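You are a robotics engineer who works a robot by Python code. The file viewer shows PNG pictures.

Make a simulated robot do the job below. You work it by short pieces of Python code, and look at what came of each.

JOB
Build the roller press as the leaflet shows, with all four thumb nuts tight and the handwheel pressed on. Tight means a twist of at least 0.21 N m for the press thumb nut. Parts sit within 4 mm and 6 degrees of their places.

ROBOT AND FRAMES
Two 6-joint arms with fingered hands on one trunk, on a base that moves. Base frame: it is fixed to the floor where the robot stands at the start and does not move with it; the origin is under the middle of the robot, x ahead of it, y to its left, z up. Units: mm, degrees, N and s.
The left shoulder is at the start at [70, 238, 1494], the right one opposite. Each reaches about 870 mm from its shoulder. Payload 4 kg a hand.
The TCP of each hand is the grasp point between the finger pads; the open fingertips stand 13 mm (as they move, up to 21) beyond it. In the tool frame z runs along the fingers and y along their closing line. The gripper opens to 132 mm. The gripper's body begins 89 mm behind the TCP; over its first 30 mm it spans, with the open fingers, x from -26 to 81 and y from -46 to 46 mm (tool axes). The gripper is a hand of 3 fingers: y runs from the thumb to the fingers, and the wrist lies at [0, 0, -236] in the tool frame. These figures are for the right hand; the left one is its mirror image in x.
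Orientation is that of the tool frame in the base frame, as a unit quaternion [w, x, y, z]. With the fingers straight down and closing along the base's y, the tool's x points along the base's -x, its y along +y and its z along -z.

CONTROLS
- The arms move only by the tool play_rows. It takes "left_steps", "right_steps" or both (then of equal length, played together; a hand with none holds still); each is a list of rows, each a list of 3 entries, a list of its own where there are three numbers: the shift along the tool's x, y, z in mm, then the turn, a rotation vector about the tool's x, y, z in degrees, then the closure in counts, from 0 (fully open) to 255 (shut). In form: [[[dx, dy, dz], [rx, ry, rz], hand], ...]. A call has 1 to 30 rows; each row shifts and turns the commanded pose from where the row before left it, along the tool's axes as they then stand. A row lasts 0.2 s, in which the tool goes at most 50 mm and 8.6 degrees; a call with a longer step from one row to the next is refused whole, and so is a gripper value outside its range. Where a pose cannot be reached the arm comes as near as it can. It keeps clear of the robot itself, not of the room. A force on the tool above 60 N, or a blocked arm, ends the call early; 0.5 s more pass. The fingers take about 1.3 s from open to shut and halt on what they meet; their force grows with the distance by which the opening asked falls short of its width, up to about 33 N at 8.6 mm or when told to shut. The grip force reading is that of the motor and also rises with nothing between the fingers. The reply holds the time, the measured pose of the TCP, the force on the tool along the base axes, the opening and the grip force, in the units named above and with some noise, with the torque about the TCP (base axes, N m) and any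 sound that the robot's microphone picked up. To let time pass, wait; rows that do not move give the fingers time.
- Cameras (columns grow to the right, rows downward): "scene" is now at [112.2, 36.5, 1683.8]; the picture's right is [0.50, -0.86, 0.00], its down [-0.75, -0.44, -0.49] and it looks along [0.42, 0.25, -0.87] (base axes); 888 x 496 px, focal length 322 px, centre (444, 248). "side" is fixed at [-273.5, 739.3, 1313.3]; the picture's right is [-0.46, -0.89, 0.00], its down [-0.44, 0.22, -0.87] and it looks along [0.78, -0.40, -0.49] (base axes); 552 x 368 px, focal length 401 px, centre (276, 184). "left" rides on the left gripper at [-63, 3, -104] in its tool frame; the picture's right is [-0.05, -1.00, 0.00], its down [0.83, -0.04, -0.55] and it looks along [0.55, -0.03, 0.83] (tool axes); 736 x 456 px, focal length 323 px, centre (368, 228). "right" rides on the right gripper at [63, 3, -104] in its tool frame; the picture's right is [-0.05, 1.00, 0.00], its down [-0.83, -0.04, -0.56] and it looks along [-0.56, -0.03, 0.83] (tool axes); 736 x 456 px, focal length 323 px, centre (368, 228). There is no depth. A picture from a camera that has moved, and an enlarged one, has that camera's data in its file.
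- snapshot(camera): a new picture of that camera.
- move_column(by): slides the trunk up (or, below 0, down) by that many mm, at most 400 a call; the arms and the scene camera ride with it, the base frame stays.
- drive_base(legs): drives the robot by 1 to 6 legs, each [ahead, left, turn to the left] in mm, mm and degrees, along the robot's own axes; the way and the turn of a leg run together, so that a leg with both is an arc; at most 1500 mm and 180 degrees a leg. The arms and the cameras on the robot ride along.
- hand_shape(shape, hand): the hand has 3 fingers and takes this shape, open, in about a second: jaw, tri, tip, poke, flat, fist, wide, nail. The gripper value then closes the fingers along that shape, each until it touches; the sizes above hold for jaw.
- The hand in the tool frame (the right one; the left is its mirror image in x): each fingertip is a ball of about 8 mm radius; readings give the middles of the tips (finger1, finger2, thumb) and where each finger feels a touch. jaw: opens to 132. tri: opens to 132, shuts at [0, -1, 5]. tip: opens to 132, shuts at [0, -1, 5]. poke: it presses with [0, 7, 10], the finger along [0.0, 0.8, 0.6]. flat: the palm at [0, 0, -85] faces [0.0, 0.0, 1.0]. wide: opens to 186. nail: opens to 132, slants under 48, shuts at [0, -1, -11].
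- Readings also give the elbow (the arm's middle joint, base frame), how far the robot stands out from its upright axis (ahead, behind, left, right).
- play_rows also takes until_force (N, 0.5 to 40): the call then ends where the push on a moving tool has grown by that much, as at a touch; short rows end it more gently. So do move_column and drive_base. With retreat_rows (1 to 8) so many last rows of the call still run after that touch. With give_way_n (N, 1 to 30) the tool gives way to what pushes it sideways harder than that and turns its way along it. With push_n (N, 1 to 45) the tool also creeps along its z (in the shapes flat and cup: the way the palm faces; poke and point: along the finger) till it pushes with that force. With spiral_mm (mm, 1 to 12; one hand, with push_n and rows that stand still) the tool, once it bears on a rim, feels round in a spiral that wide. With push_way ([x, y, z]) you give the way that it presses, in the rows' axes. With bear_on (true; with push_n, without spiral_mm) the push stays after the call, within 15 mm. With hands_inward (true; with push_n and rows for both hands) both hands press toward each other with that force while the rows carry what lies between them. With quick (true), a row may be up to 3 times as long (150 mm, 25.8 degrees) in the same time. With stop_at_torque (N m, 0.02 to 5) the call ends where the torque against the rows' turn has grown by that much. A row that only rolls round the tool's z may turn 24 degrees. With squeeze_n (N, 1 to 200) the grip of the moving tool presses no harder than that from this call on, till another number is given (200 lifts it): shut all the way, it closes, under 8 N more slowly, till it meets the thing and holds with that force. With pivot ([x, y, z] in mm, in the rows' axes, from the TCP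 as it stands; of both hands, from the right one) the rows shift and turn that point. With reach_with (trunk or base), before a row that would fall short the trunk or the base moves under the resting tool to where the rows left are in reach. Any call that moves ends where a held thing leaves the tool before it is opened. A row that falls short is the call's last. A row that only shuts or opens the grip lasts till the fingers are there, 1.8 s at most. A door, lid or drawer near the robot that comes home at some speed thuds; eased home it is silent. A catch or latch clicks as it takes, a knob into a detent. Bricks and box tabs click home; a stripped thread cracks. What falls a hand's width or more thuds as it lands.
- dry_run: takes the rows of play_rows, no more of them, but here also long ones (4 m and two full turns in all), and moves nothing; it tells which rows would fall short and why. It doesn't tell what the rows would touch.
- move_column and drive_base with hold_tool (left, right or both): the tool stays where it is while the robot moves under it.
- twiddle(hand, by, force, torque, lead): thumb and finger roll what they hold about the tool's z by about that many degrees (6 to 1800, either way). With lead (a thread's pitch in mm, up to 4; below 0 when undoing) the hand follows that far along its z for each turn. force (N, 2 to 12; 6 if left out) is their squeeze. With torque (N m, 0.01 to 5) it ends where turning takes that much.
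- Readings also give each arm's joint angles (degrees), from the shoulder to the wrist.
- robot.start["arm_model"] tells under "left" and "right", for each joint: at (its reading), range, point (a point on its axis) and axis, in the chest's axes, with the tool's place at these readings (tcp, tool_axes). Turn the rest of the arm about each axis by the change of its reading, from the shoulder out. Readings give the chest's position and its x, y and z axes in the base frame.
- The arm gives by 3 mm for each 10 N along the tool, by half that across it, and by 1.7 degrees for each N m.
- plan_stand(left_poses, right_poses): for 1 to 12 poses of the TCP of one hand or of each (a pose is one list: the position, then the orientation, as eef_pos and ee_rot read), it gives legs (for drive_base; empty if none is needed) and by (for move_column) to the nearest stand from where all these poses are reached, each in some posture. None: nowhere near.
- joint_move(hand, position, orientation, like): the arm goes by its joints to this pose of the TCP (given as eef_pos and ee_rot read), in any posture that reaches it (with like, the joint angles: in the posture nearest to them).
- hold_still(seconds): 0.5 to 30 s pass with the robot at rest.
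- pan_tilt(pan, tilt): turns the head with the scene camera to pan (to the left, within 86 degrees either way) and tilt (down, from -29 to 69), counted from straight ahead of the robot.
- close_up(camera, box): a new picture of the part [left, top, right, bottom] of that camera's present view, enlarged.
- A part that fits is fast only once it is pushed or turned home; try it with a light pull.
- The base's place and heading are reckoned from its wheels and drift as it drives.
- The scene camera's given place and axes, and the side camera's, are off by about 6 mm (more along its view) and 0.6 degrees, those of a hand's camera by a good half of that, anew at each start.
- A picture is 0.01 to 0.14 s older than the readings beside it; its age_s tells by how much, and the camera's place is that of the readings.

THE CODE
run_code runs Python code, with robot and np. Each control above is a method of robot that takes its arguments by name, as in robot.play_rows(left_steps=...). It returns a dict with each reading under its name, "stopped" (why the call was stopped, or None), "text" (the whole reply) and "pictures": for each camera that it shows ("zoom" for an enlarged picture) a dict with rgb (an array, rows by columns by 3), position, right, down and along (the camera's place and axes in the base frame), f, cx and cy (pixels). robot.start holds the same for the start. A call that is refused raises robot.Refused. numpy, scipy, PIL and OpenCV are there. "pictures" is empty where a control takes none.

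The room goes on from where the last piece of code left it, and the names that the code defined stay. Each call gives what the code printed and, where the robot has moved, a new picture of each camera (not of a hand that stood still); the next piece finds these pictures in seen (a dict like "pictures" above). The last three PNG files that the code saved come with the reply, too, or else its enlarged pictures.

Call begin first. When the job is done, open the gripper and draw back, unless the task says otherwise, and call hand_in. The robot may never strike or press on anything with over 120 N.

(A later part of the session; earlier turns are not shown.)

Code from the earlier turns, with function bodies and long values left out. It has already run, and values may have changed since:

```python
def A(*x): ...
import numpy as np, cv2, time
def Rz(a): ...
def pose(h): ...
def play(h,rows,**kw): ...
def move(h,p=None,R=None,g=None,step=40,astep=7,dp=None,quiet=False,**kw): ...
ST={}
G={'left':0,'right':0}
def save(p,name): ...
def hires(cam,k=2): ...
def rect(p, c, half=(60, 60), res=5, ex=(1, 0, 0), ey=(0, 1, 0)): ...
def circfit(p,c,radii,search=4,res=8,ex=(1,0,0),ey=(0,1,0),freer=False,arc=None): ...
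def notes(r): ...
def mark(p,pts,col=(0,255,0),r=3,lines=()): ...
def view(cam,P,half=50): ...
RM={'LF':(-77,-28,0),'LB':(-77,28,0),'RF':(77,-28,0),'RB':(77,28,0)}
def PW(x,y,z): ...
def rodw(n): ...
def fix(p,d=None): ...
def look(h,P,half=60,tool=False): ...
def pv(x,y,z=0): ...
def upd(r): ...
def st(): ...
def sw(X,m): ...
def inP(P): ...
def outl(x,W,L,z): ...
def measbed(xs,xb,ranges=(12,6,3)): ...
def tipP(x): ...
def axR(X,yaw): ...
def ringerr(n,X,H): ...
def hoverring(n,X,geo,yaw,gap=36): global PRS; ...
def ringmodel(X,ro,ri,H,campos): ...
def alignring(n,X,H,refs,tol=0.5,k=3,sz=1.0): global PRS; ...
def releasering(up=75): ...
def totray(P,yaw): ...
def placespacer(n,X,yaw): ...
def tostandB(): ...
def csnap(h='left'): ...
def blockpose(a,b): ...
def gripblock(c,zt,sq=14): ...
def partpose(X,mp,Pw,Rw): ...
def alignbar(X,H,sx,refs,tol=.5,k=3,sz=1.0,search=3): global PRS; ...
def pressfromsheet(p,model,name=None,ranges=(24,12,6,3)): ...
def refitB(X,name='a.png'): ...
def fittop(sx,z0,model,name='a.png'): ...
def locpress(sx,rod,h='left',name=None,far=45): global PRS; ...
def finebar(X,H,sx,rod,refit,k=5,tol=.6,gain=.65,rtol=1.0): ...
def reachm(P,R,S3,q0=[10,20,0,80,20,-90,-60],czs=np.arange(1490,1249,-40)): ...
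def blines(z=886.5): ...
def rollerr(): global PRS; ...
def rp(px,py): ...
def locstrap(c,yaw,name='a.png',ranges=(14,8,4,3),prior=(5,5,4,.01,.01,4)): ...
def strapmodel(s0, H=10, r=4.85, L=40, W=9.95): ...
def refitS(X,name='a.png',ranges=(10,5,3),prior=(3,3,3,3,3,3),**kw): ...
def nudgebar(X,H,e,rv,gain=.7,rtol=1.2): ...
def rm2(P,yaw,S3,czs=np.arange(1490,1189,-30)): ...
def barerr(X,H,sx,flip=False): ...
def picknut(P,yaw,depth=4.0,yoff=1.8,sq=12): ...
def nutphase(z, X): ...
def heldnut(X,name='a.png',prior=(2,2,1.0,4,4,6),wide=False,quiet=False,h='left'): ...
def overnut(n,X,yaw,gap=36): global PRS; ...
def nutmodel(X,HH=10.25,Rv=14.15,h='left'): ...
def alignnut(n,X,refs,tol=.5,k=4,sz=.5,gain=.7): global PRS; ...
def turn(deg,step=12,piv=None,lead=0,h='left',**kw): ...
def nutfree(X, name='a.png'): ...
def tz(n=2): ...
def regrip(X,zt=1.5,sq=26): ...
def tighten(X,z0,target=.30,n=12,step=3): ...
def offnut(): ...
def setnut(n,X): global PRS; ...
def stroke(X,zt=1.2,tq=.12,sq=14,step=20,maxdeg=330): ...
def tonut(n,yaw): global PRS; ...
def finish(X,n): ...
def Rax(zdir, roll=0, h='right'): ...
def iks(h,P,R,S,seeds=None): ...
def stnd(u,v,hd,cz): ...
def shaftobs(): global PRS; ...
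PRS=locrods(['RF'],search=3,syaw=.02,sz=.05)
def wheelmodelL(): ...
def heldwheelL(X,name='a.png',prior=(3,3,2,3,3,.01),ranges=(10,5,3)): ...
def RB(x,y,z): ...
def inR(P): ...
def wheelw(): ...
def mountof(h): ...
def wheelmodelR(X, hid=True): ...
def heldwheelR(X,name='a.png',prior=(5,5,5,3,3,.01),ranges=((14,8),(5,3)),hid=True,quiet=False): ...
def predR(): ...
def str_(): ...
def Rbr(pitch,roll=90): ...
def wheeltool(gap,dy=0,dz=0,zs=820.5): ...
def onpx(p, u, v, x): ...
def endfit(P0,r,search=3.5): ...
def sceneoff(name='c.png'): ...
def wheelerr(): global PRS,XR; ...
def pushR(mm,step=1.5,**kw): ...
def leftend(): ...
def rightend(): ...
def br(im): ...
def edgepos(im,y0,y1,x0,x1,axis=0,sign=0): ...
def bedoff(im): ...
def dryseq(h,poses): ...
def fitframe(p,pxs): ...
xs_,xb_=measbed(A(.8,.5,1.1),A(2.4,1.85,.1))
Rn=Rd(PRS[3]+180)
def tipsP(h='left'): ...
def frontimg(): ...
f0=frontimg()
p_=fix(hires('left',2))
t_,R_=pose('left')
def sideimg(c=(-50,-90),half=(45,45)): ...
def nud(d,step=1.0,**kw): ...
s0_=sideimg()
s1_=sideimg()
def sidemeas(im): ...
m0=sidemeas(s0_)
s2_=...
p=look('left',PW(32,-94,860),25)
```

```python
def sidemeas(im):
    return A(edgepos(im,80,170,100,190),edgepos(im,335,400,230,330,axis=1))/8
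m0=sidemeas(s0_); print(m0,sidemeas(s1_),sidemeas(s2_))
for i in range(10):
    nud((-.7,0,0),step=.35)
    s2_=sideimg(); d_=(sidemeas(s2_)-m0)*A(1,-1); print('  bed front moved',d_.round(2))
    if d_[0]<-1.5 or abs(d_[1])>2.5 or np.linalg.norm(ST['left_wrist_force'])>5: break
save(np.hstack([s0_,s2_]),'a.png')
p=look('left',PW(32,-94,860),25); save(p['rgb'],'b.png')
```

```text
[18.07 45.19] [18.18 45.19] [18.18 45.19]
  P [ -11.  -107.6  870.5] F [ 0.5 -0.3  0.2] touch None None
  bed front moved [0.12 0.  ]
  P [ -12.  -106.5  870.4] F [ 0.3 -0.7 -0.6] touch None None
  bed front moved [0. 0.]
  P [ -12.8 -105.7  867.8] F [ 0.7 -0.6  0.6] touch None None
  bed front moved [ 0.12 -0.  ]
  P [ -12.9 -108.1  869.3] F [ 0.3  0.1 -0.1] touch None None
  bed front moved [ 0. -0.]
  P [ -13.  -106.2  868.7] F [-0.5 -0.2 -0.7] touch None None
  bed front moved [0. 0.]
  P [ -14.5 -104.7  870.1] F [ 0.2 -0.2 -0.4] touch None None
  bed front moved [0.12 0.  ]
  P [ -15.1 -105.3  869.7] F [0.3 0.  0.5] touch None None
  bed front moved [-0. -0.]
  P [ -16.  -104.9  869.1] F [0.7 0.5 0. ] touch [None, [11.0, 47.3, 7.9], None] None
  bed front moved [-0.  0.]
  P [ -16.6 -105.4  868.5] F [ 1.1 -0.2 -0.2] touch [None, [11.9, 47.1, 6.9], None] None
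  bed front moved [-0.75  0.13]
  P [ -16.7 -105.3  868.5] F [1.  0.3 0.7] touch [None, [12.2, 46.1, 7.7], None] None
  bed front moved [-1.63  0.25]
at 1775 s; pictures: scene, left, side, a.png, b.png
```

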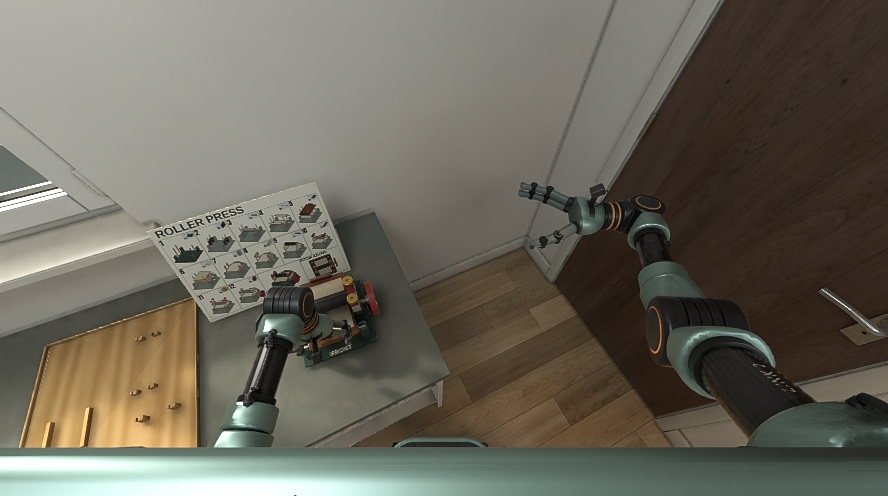

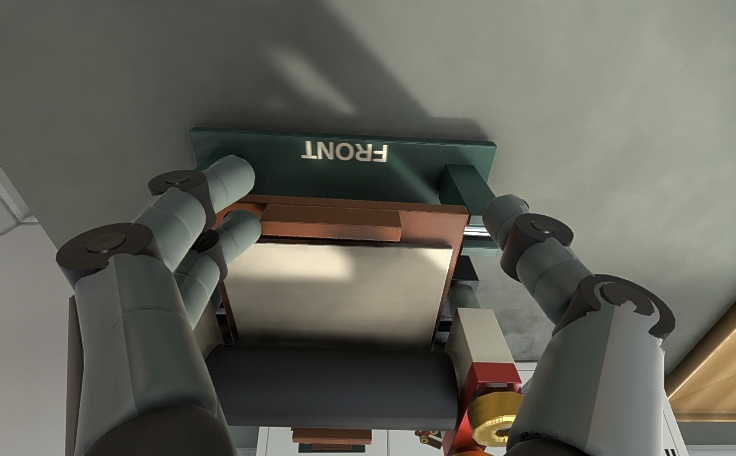

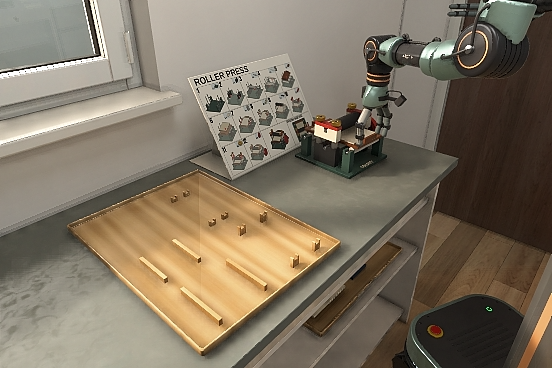

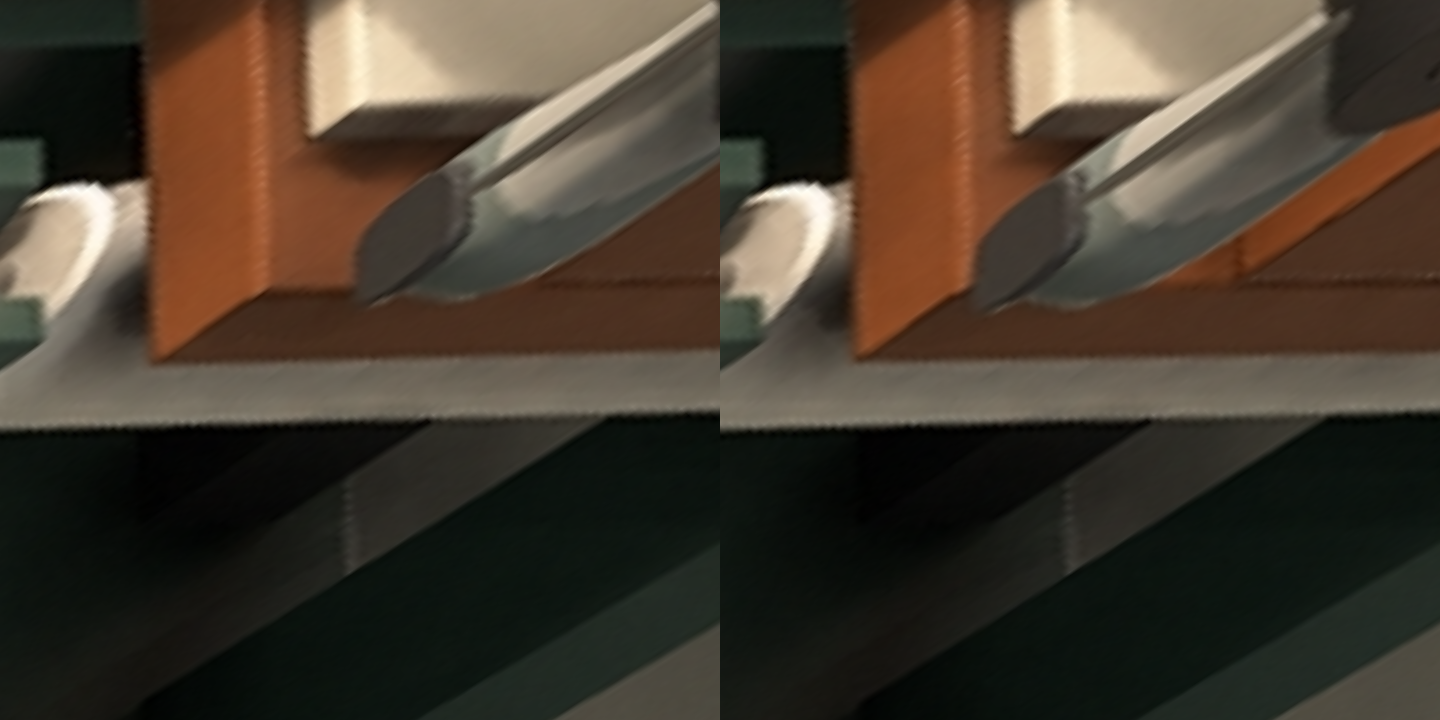

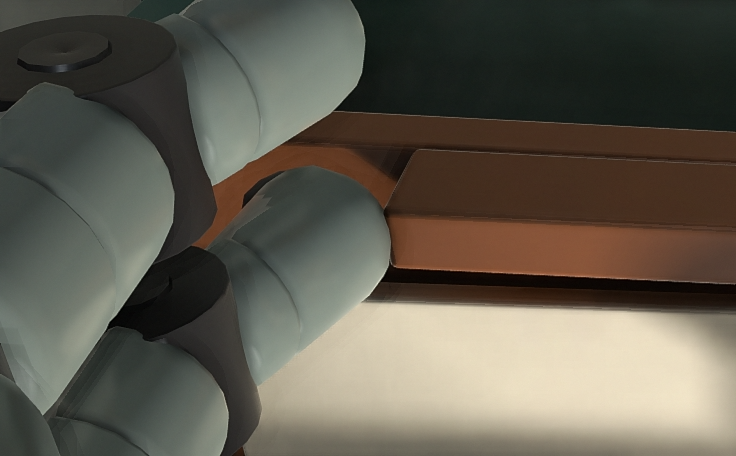

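```python
nud((-.5,0,0),step=.25); s2_=sideimg(); print('  bed front moved',((sidemeas(s2_)-m0)*A(1,-1)).round(2))
nud((6,0,0),step=1.5); s2_=sideimg(); print('  bed front moved',((sidemeas(s2_)-m0)*A(1,-1)).round(2))
r=move('left',PW(-10,-106,965),Rn,step=15)
r=move('left',PW(0,-40,1000),Rn,g=0,step=20)
def nutframe(p):
    P=[]
    for k in RM:
        c_,rr_,s__=circfit(p,PW(RM[k][0],RM[k][1],911),[14.0,4.6],search=4); P.append(inP(c_))
    P=np.array(P); print('nuts',P.round(1).tolist()); return P
p_=fix(hires('left',2)); save(mark(p_,[rodw(n) for n in RM]),'a.png')
xs_,xb_=measbed(A(-.5,.6,.3),A(1.2,2.2,-.8))
```

```text
P [ -17.9 -107.5  869.1] F [-0.3 -0.5 -0.2] touch [None, [12.3, 46.0, 6.6], None] None
  bed front moved [-2.38  0.25]
  P [ -12.5 -106.1  868.7] F [ 0.5  0.2 -0.4] touch None None
  bed front moved [-2.75  0.37]
left t 1778.7 p [532.8   2.3 966.6] yaw -162.9 z [-0.01  0.   -1.  ] F [-1.0, -0.2, 0.5] T [-0.01, 0.01, 0.0] w 90.0 gf 0.0 stop None
left t 1780.0 p [ 596.8   15.7 1001.8] yaw -163.6 z [ 0.  0. -1.] F [0.3, -0.3, 0.2] T [0.0, 0.01, -0.04] w 131.8 gf 0.0 stop None
sheet [-0.65 -1.18  0.04] 853.5537628499701 bed [ 1.04  0.88 -0.93] 848.4923565357963
at 1780 s; pictures: scene, left, side, a.png, b.png
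```

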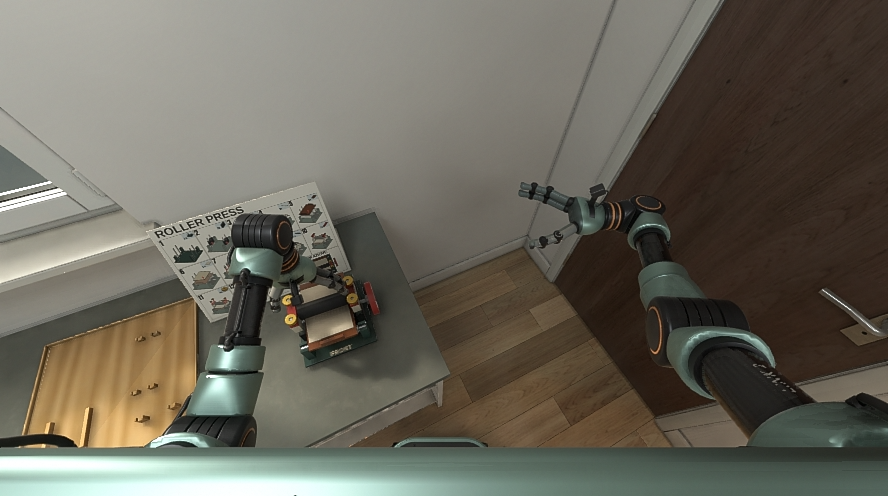

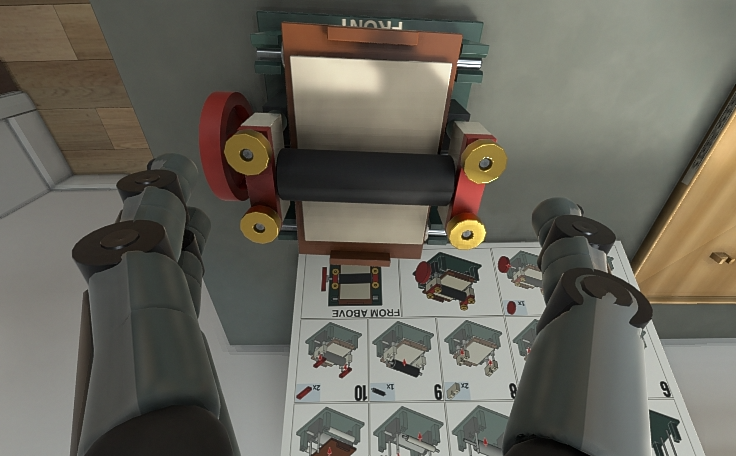

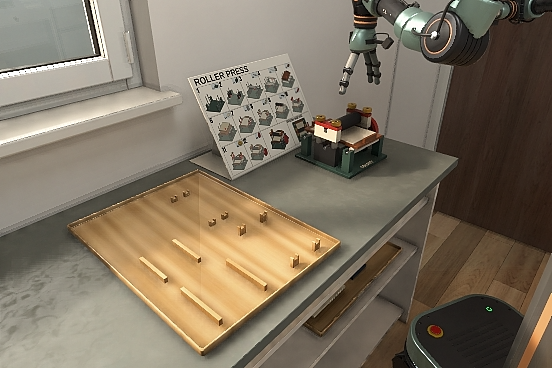

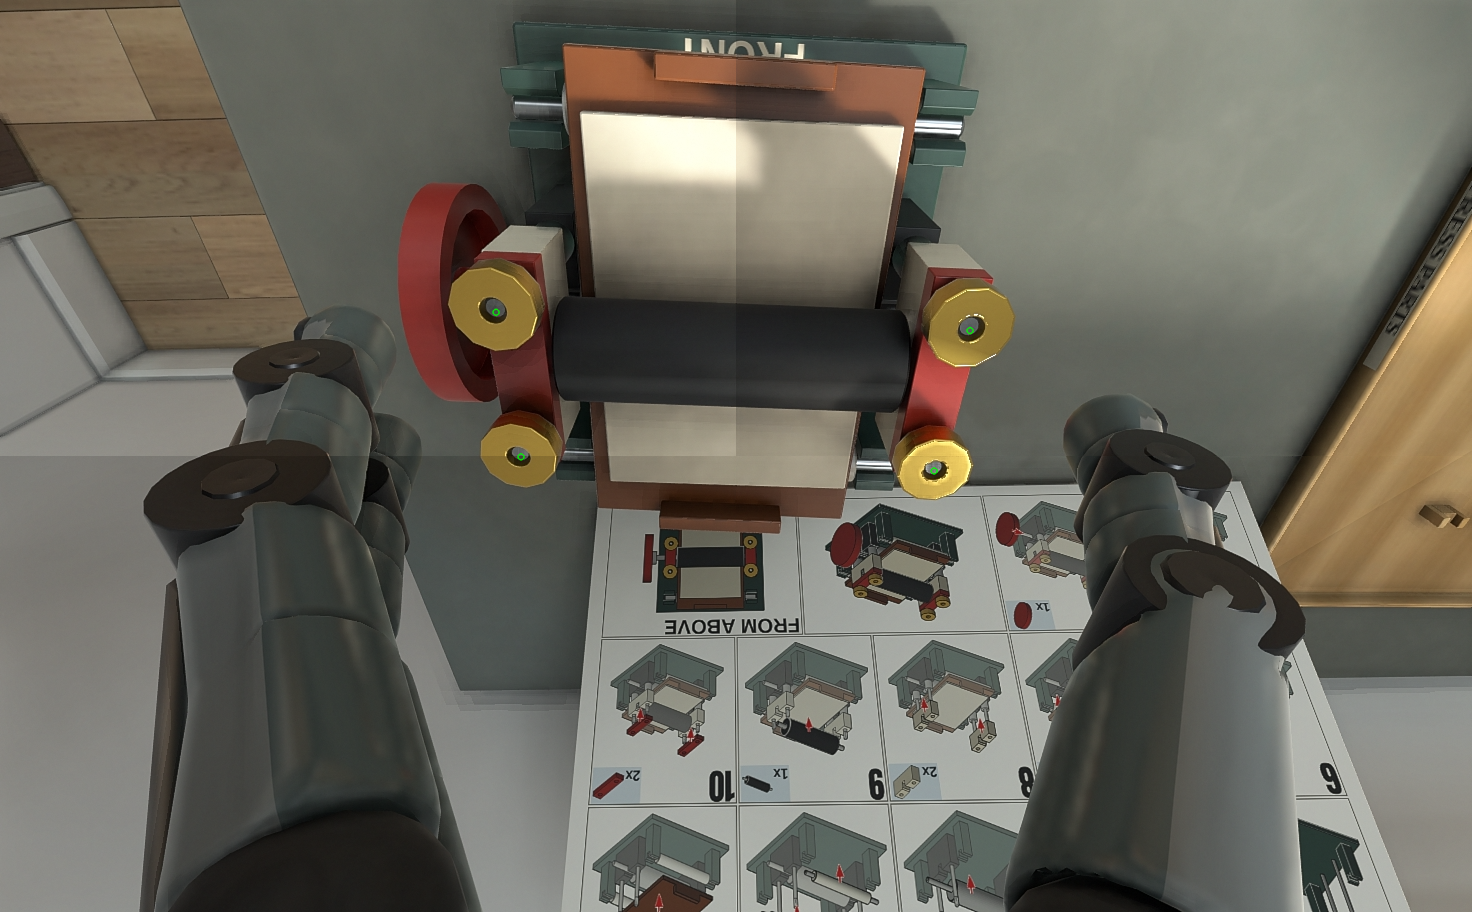

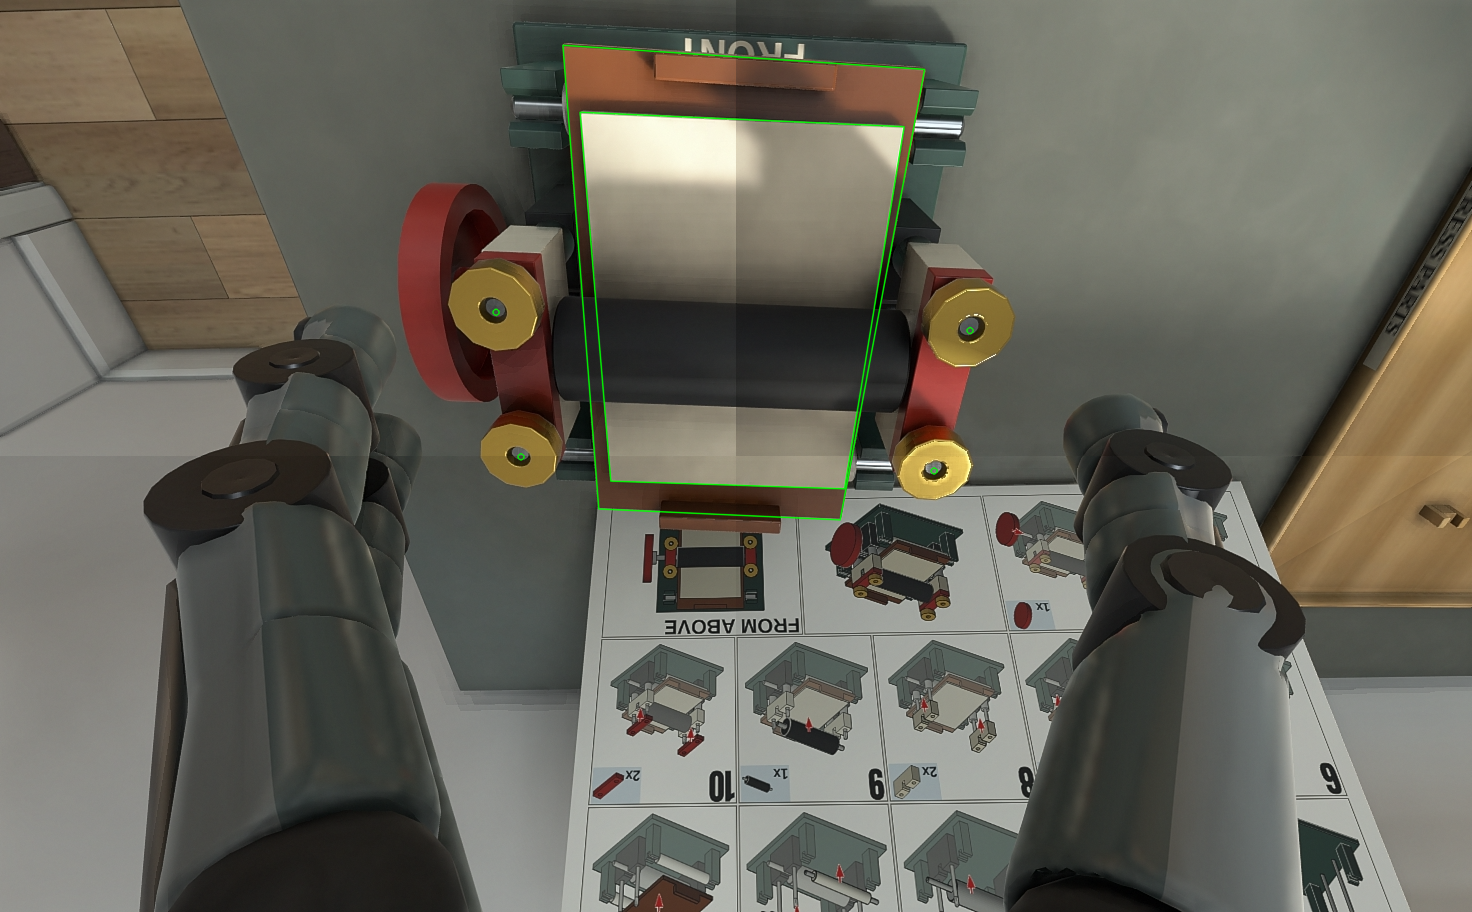

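```python
fx=fitframe(p_,{'RF':(493,308),'LF':(971,327),'RB':(518,455),'LB':(935,468)})
PRS[0],PRS[1],PRS[3]=fx[0],fx[1],fx[3]
xs_,xb_=measbed(xs_,xb_)
print(dryseq('left',[(PW(0,-80,1050),Rn),(PW(-60,-190,1060),Rn)]))
```

```text
frame [635.25  25.82 911.03  16.99] res [-0.3  0.3  0.1 -0.4  0.4 -0.5 -0.2  0.6]
sheet [-1.08  0.6  -0.01] 853.5588358263741 bed [ 0.66  1.77 -1.03] 849.2450079069183
left hand would fall short: row 1, 2 (row 1: joint 5 at its end (1 is at the shoulder); short by 12.0 mm and 0.0 degrees; another posture of the arm reaches the last pose; with reach_with the robot looks for a place from which the rows are in reach)
left fingertips at the last pose, as now bent (base frame): [[448.0, -46.0, 1053.0], [471.0, -39.0, 1053.0], [416.0, 100.0, 1055.0]]
at 1780 s; pictures: scene, side, b.png
```

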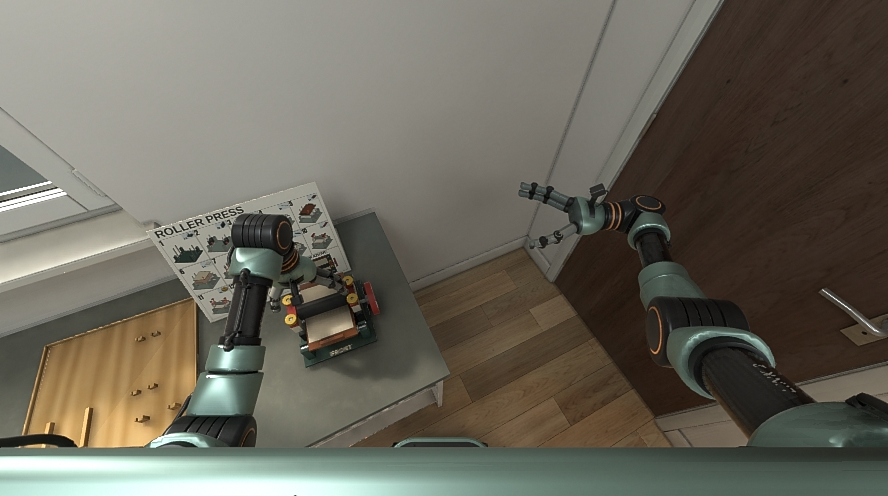

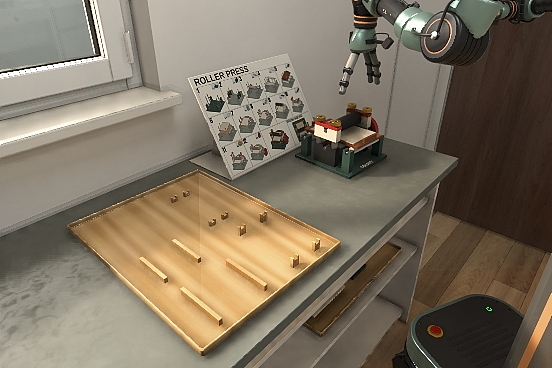

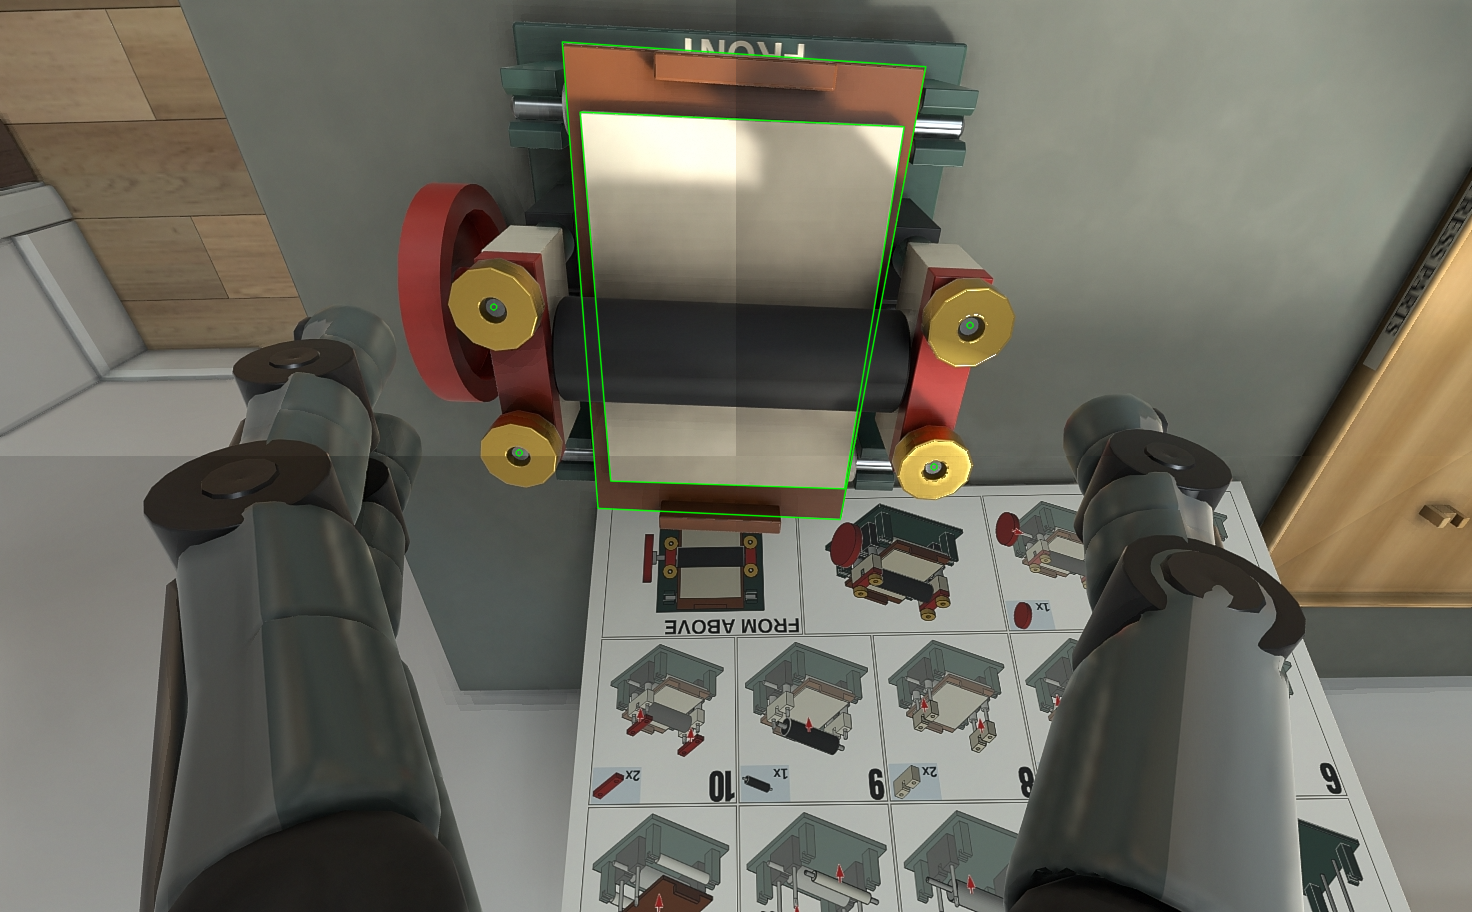

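```python
r=move('left',PW(0,-45,1015),Rn,step=10)
r=robot.drive_base(legs=[[-200,0,0]]); upd(r); notes(r); print(r['stopped'],ST['robot x, y, heading'],inP(pose('left')[0]).round(0),inP(pose('right')[0]).round(0),ST['left_width'],ST['right_width'])
r=robot.hold_still(seconds=3); upd(r)
r=robot.close_up(camera='side',box=[285,85,405,185]); save(r['pictures']['zoom']['rgb'],'a.png')
z=view('scene',PW(0,0,850),140); save(z['rgb'],'b.png')
s3_=sideimg(); print('bed front',((sidemeas(s3_)-m0)*A(1,-1)).round(2))
```

```text
left t 1780.8 p [ 593.6   13.8 1015.3] yaw -163.1 z [ 0.  0. -1.] F [0.7, 0.0, -0.4] T [-0.01, -0.02, -0.03] w 131.9 gf 0.0 stop None
None [-74.6, -227.2, -5.2] [ -74. -230. 1015.] [ 419. -293. 1151.] 131.9 131.7
bed front [-3.25  2.12]
at 1786 s; pictures: scene, right, left, side, a.png, b.png
```

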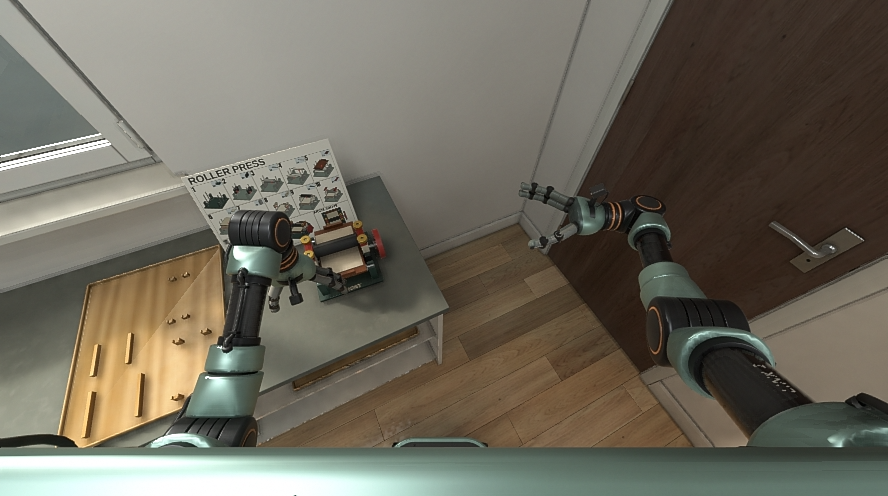

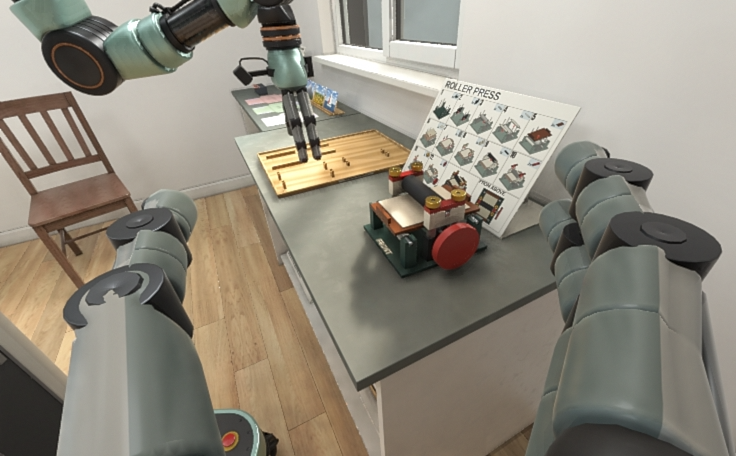

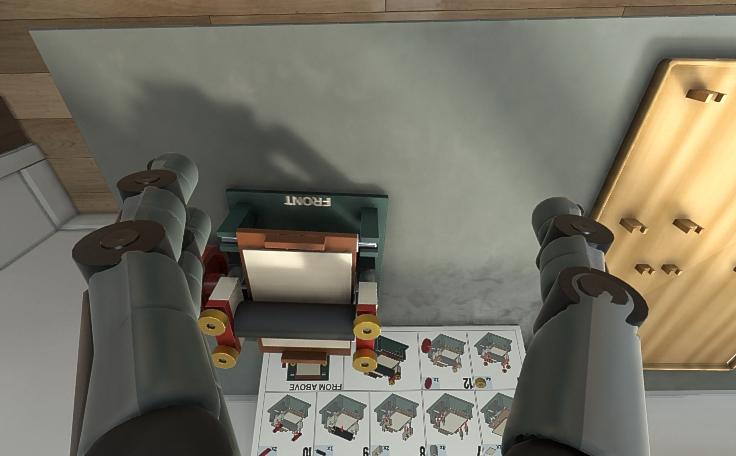

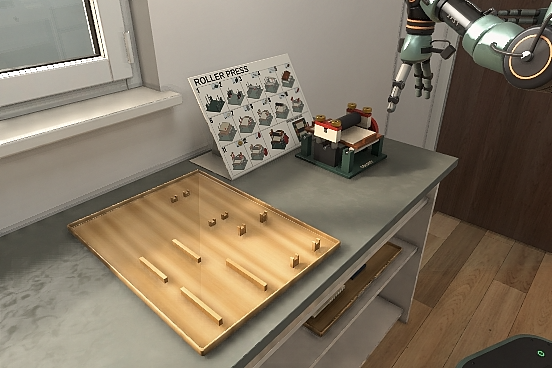

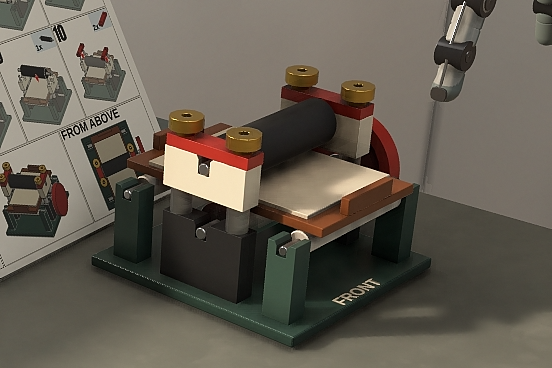

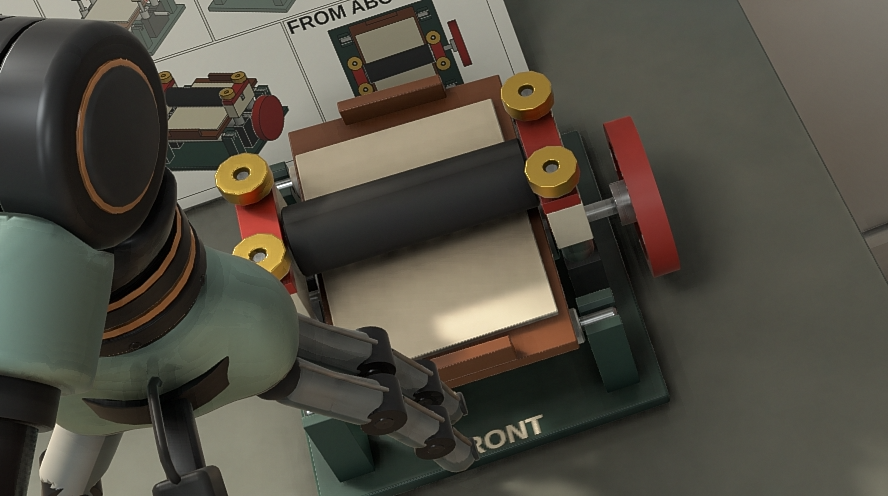

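Request:
hand_in()

```text
Handed in.
```

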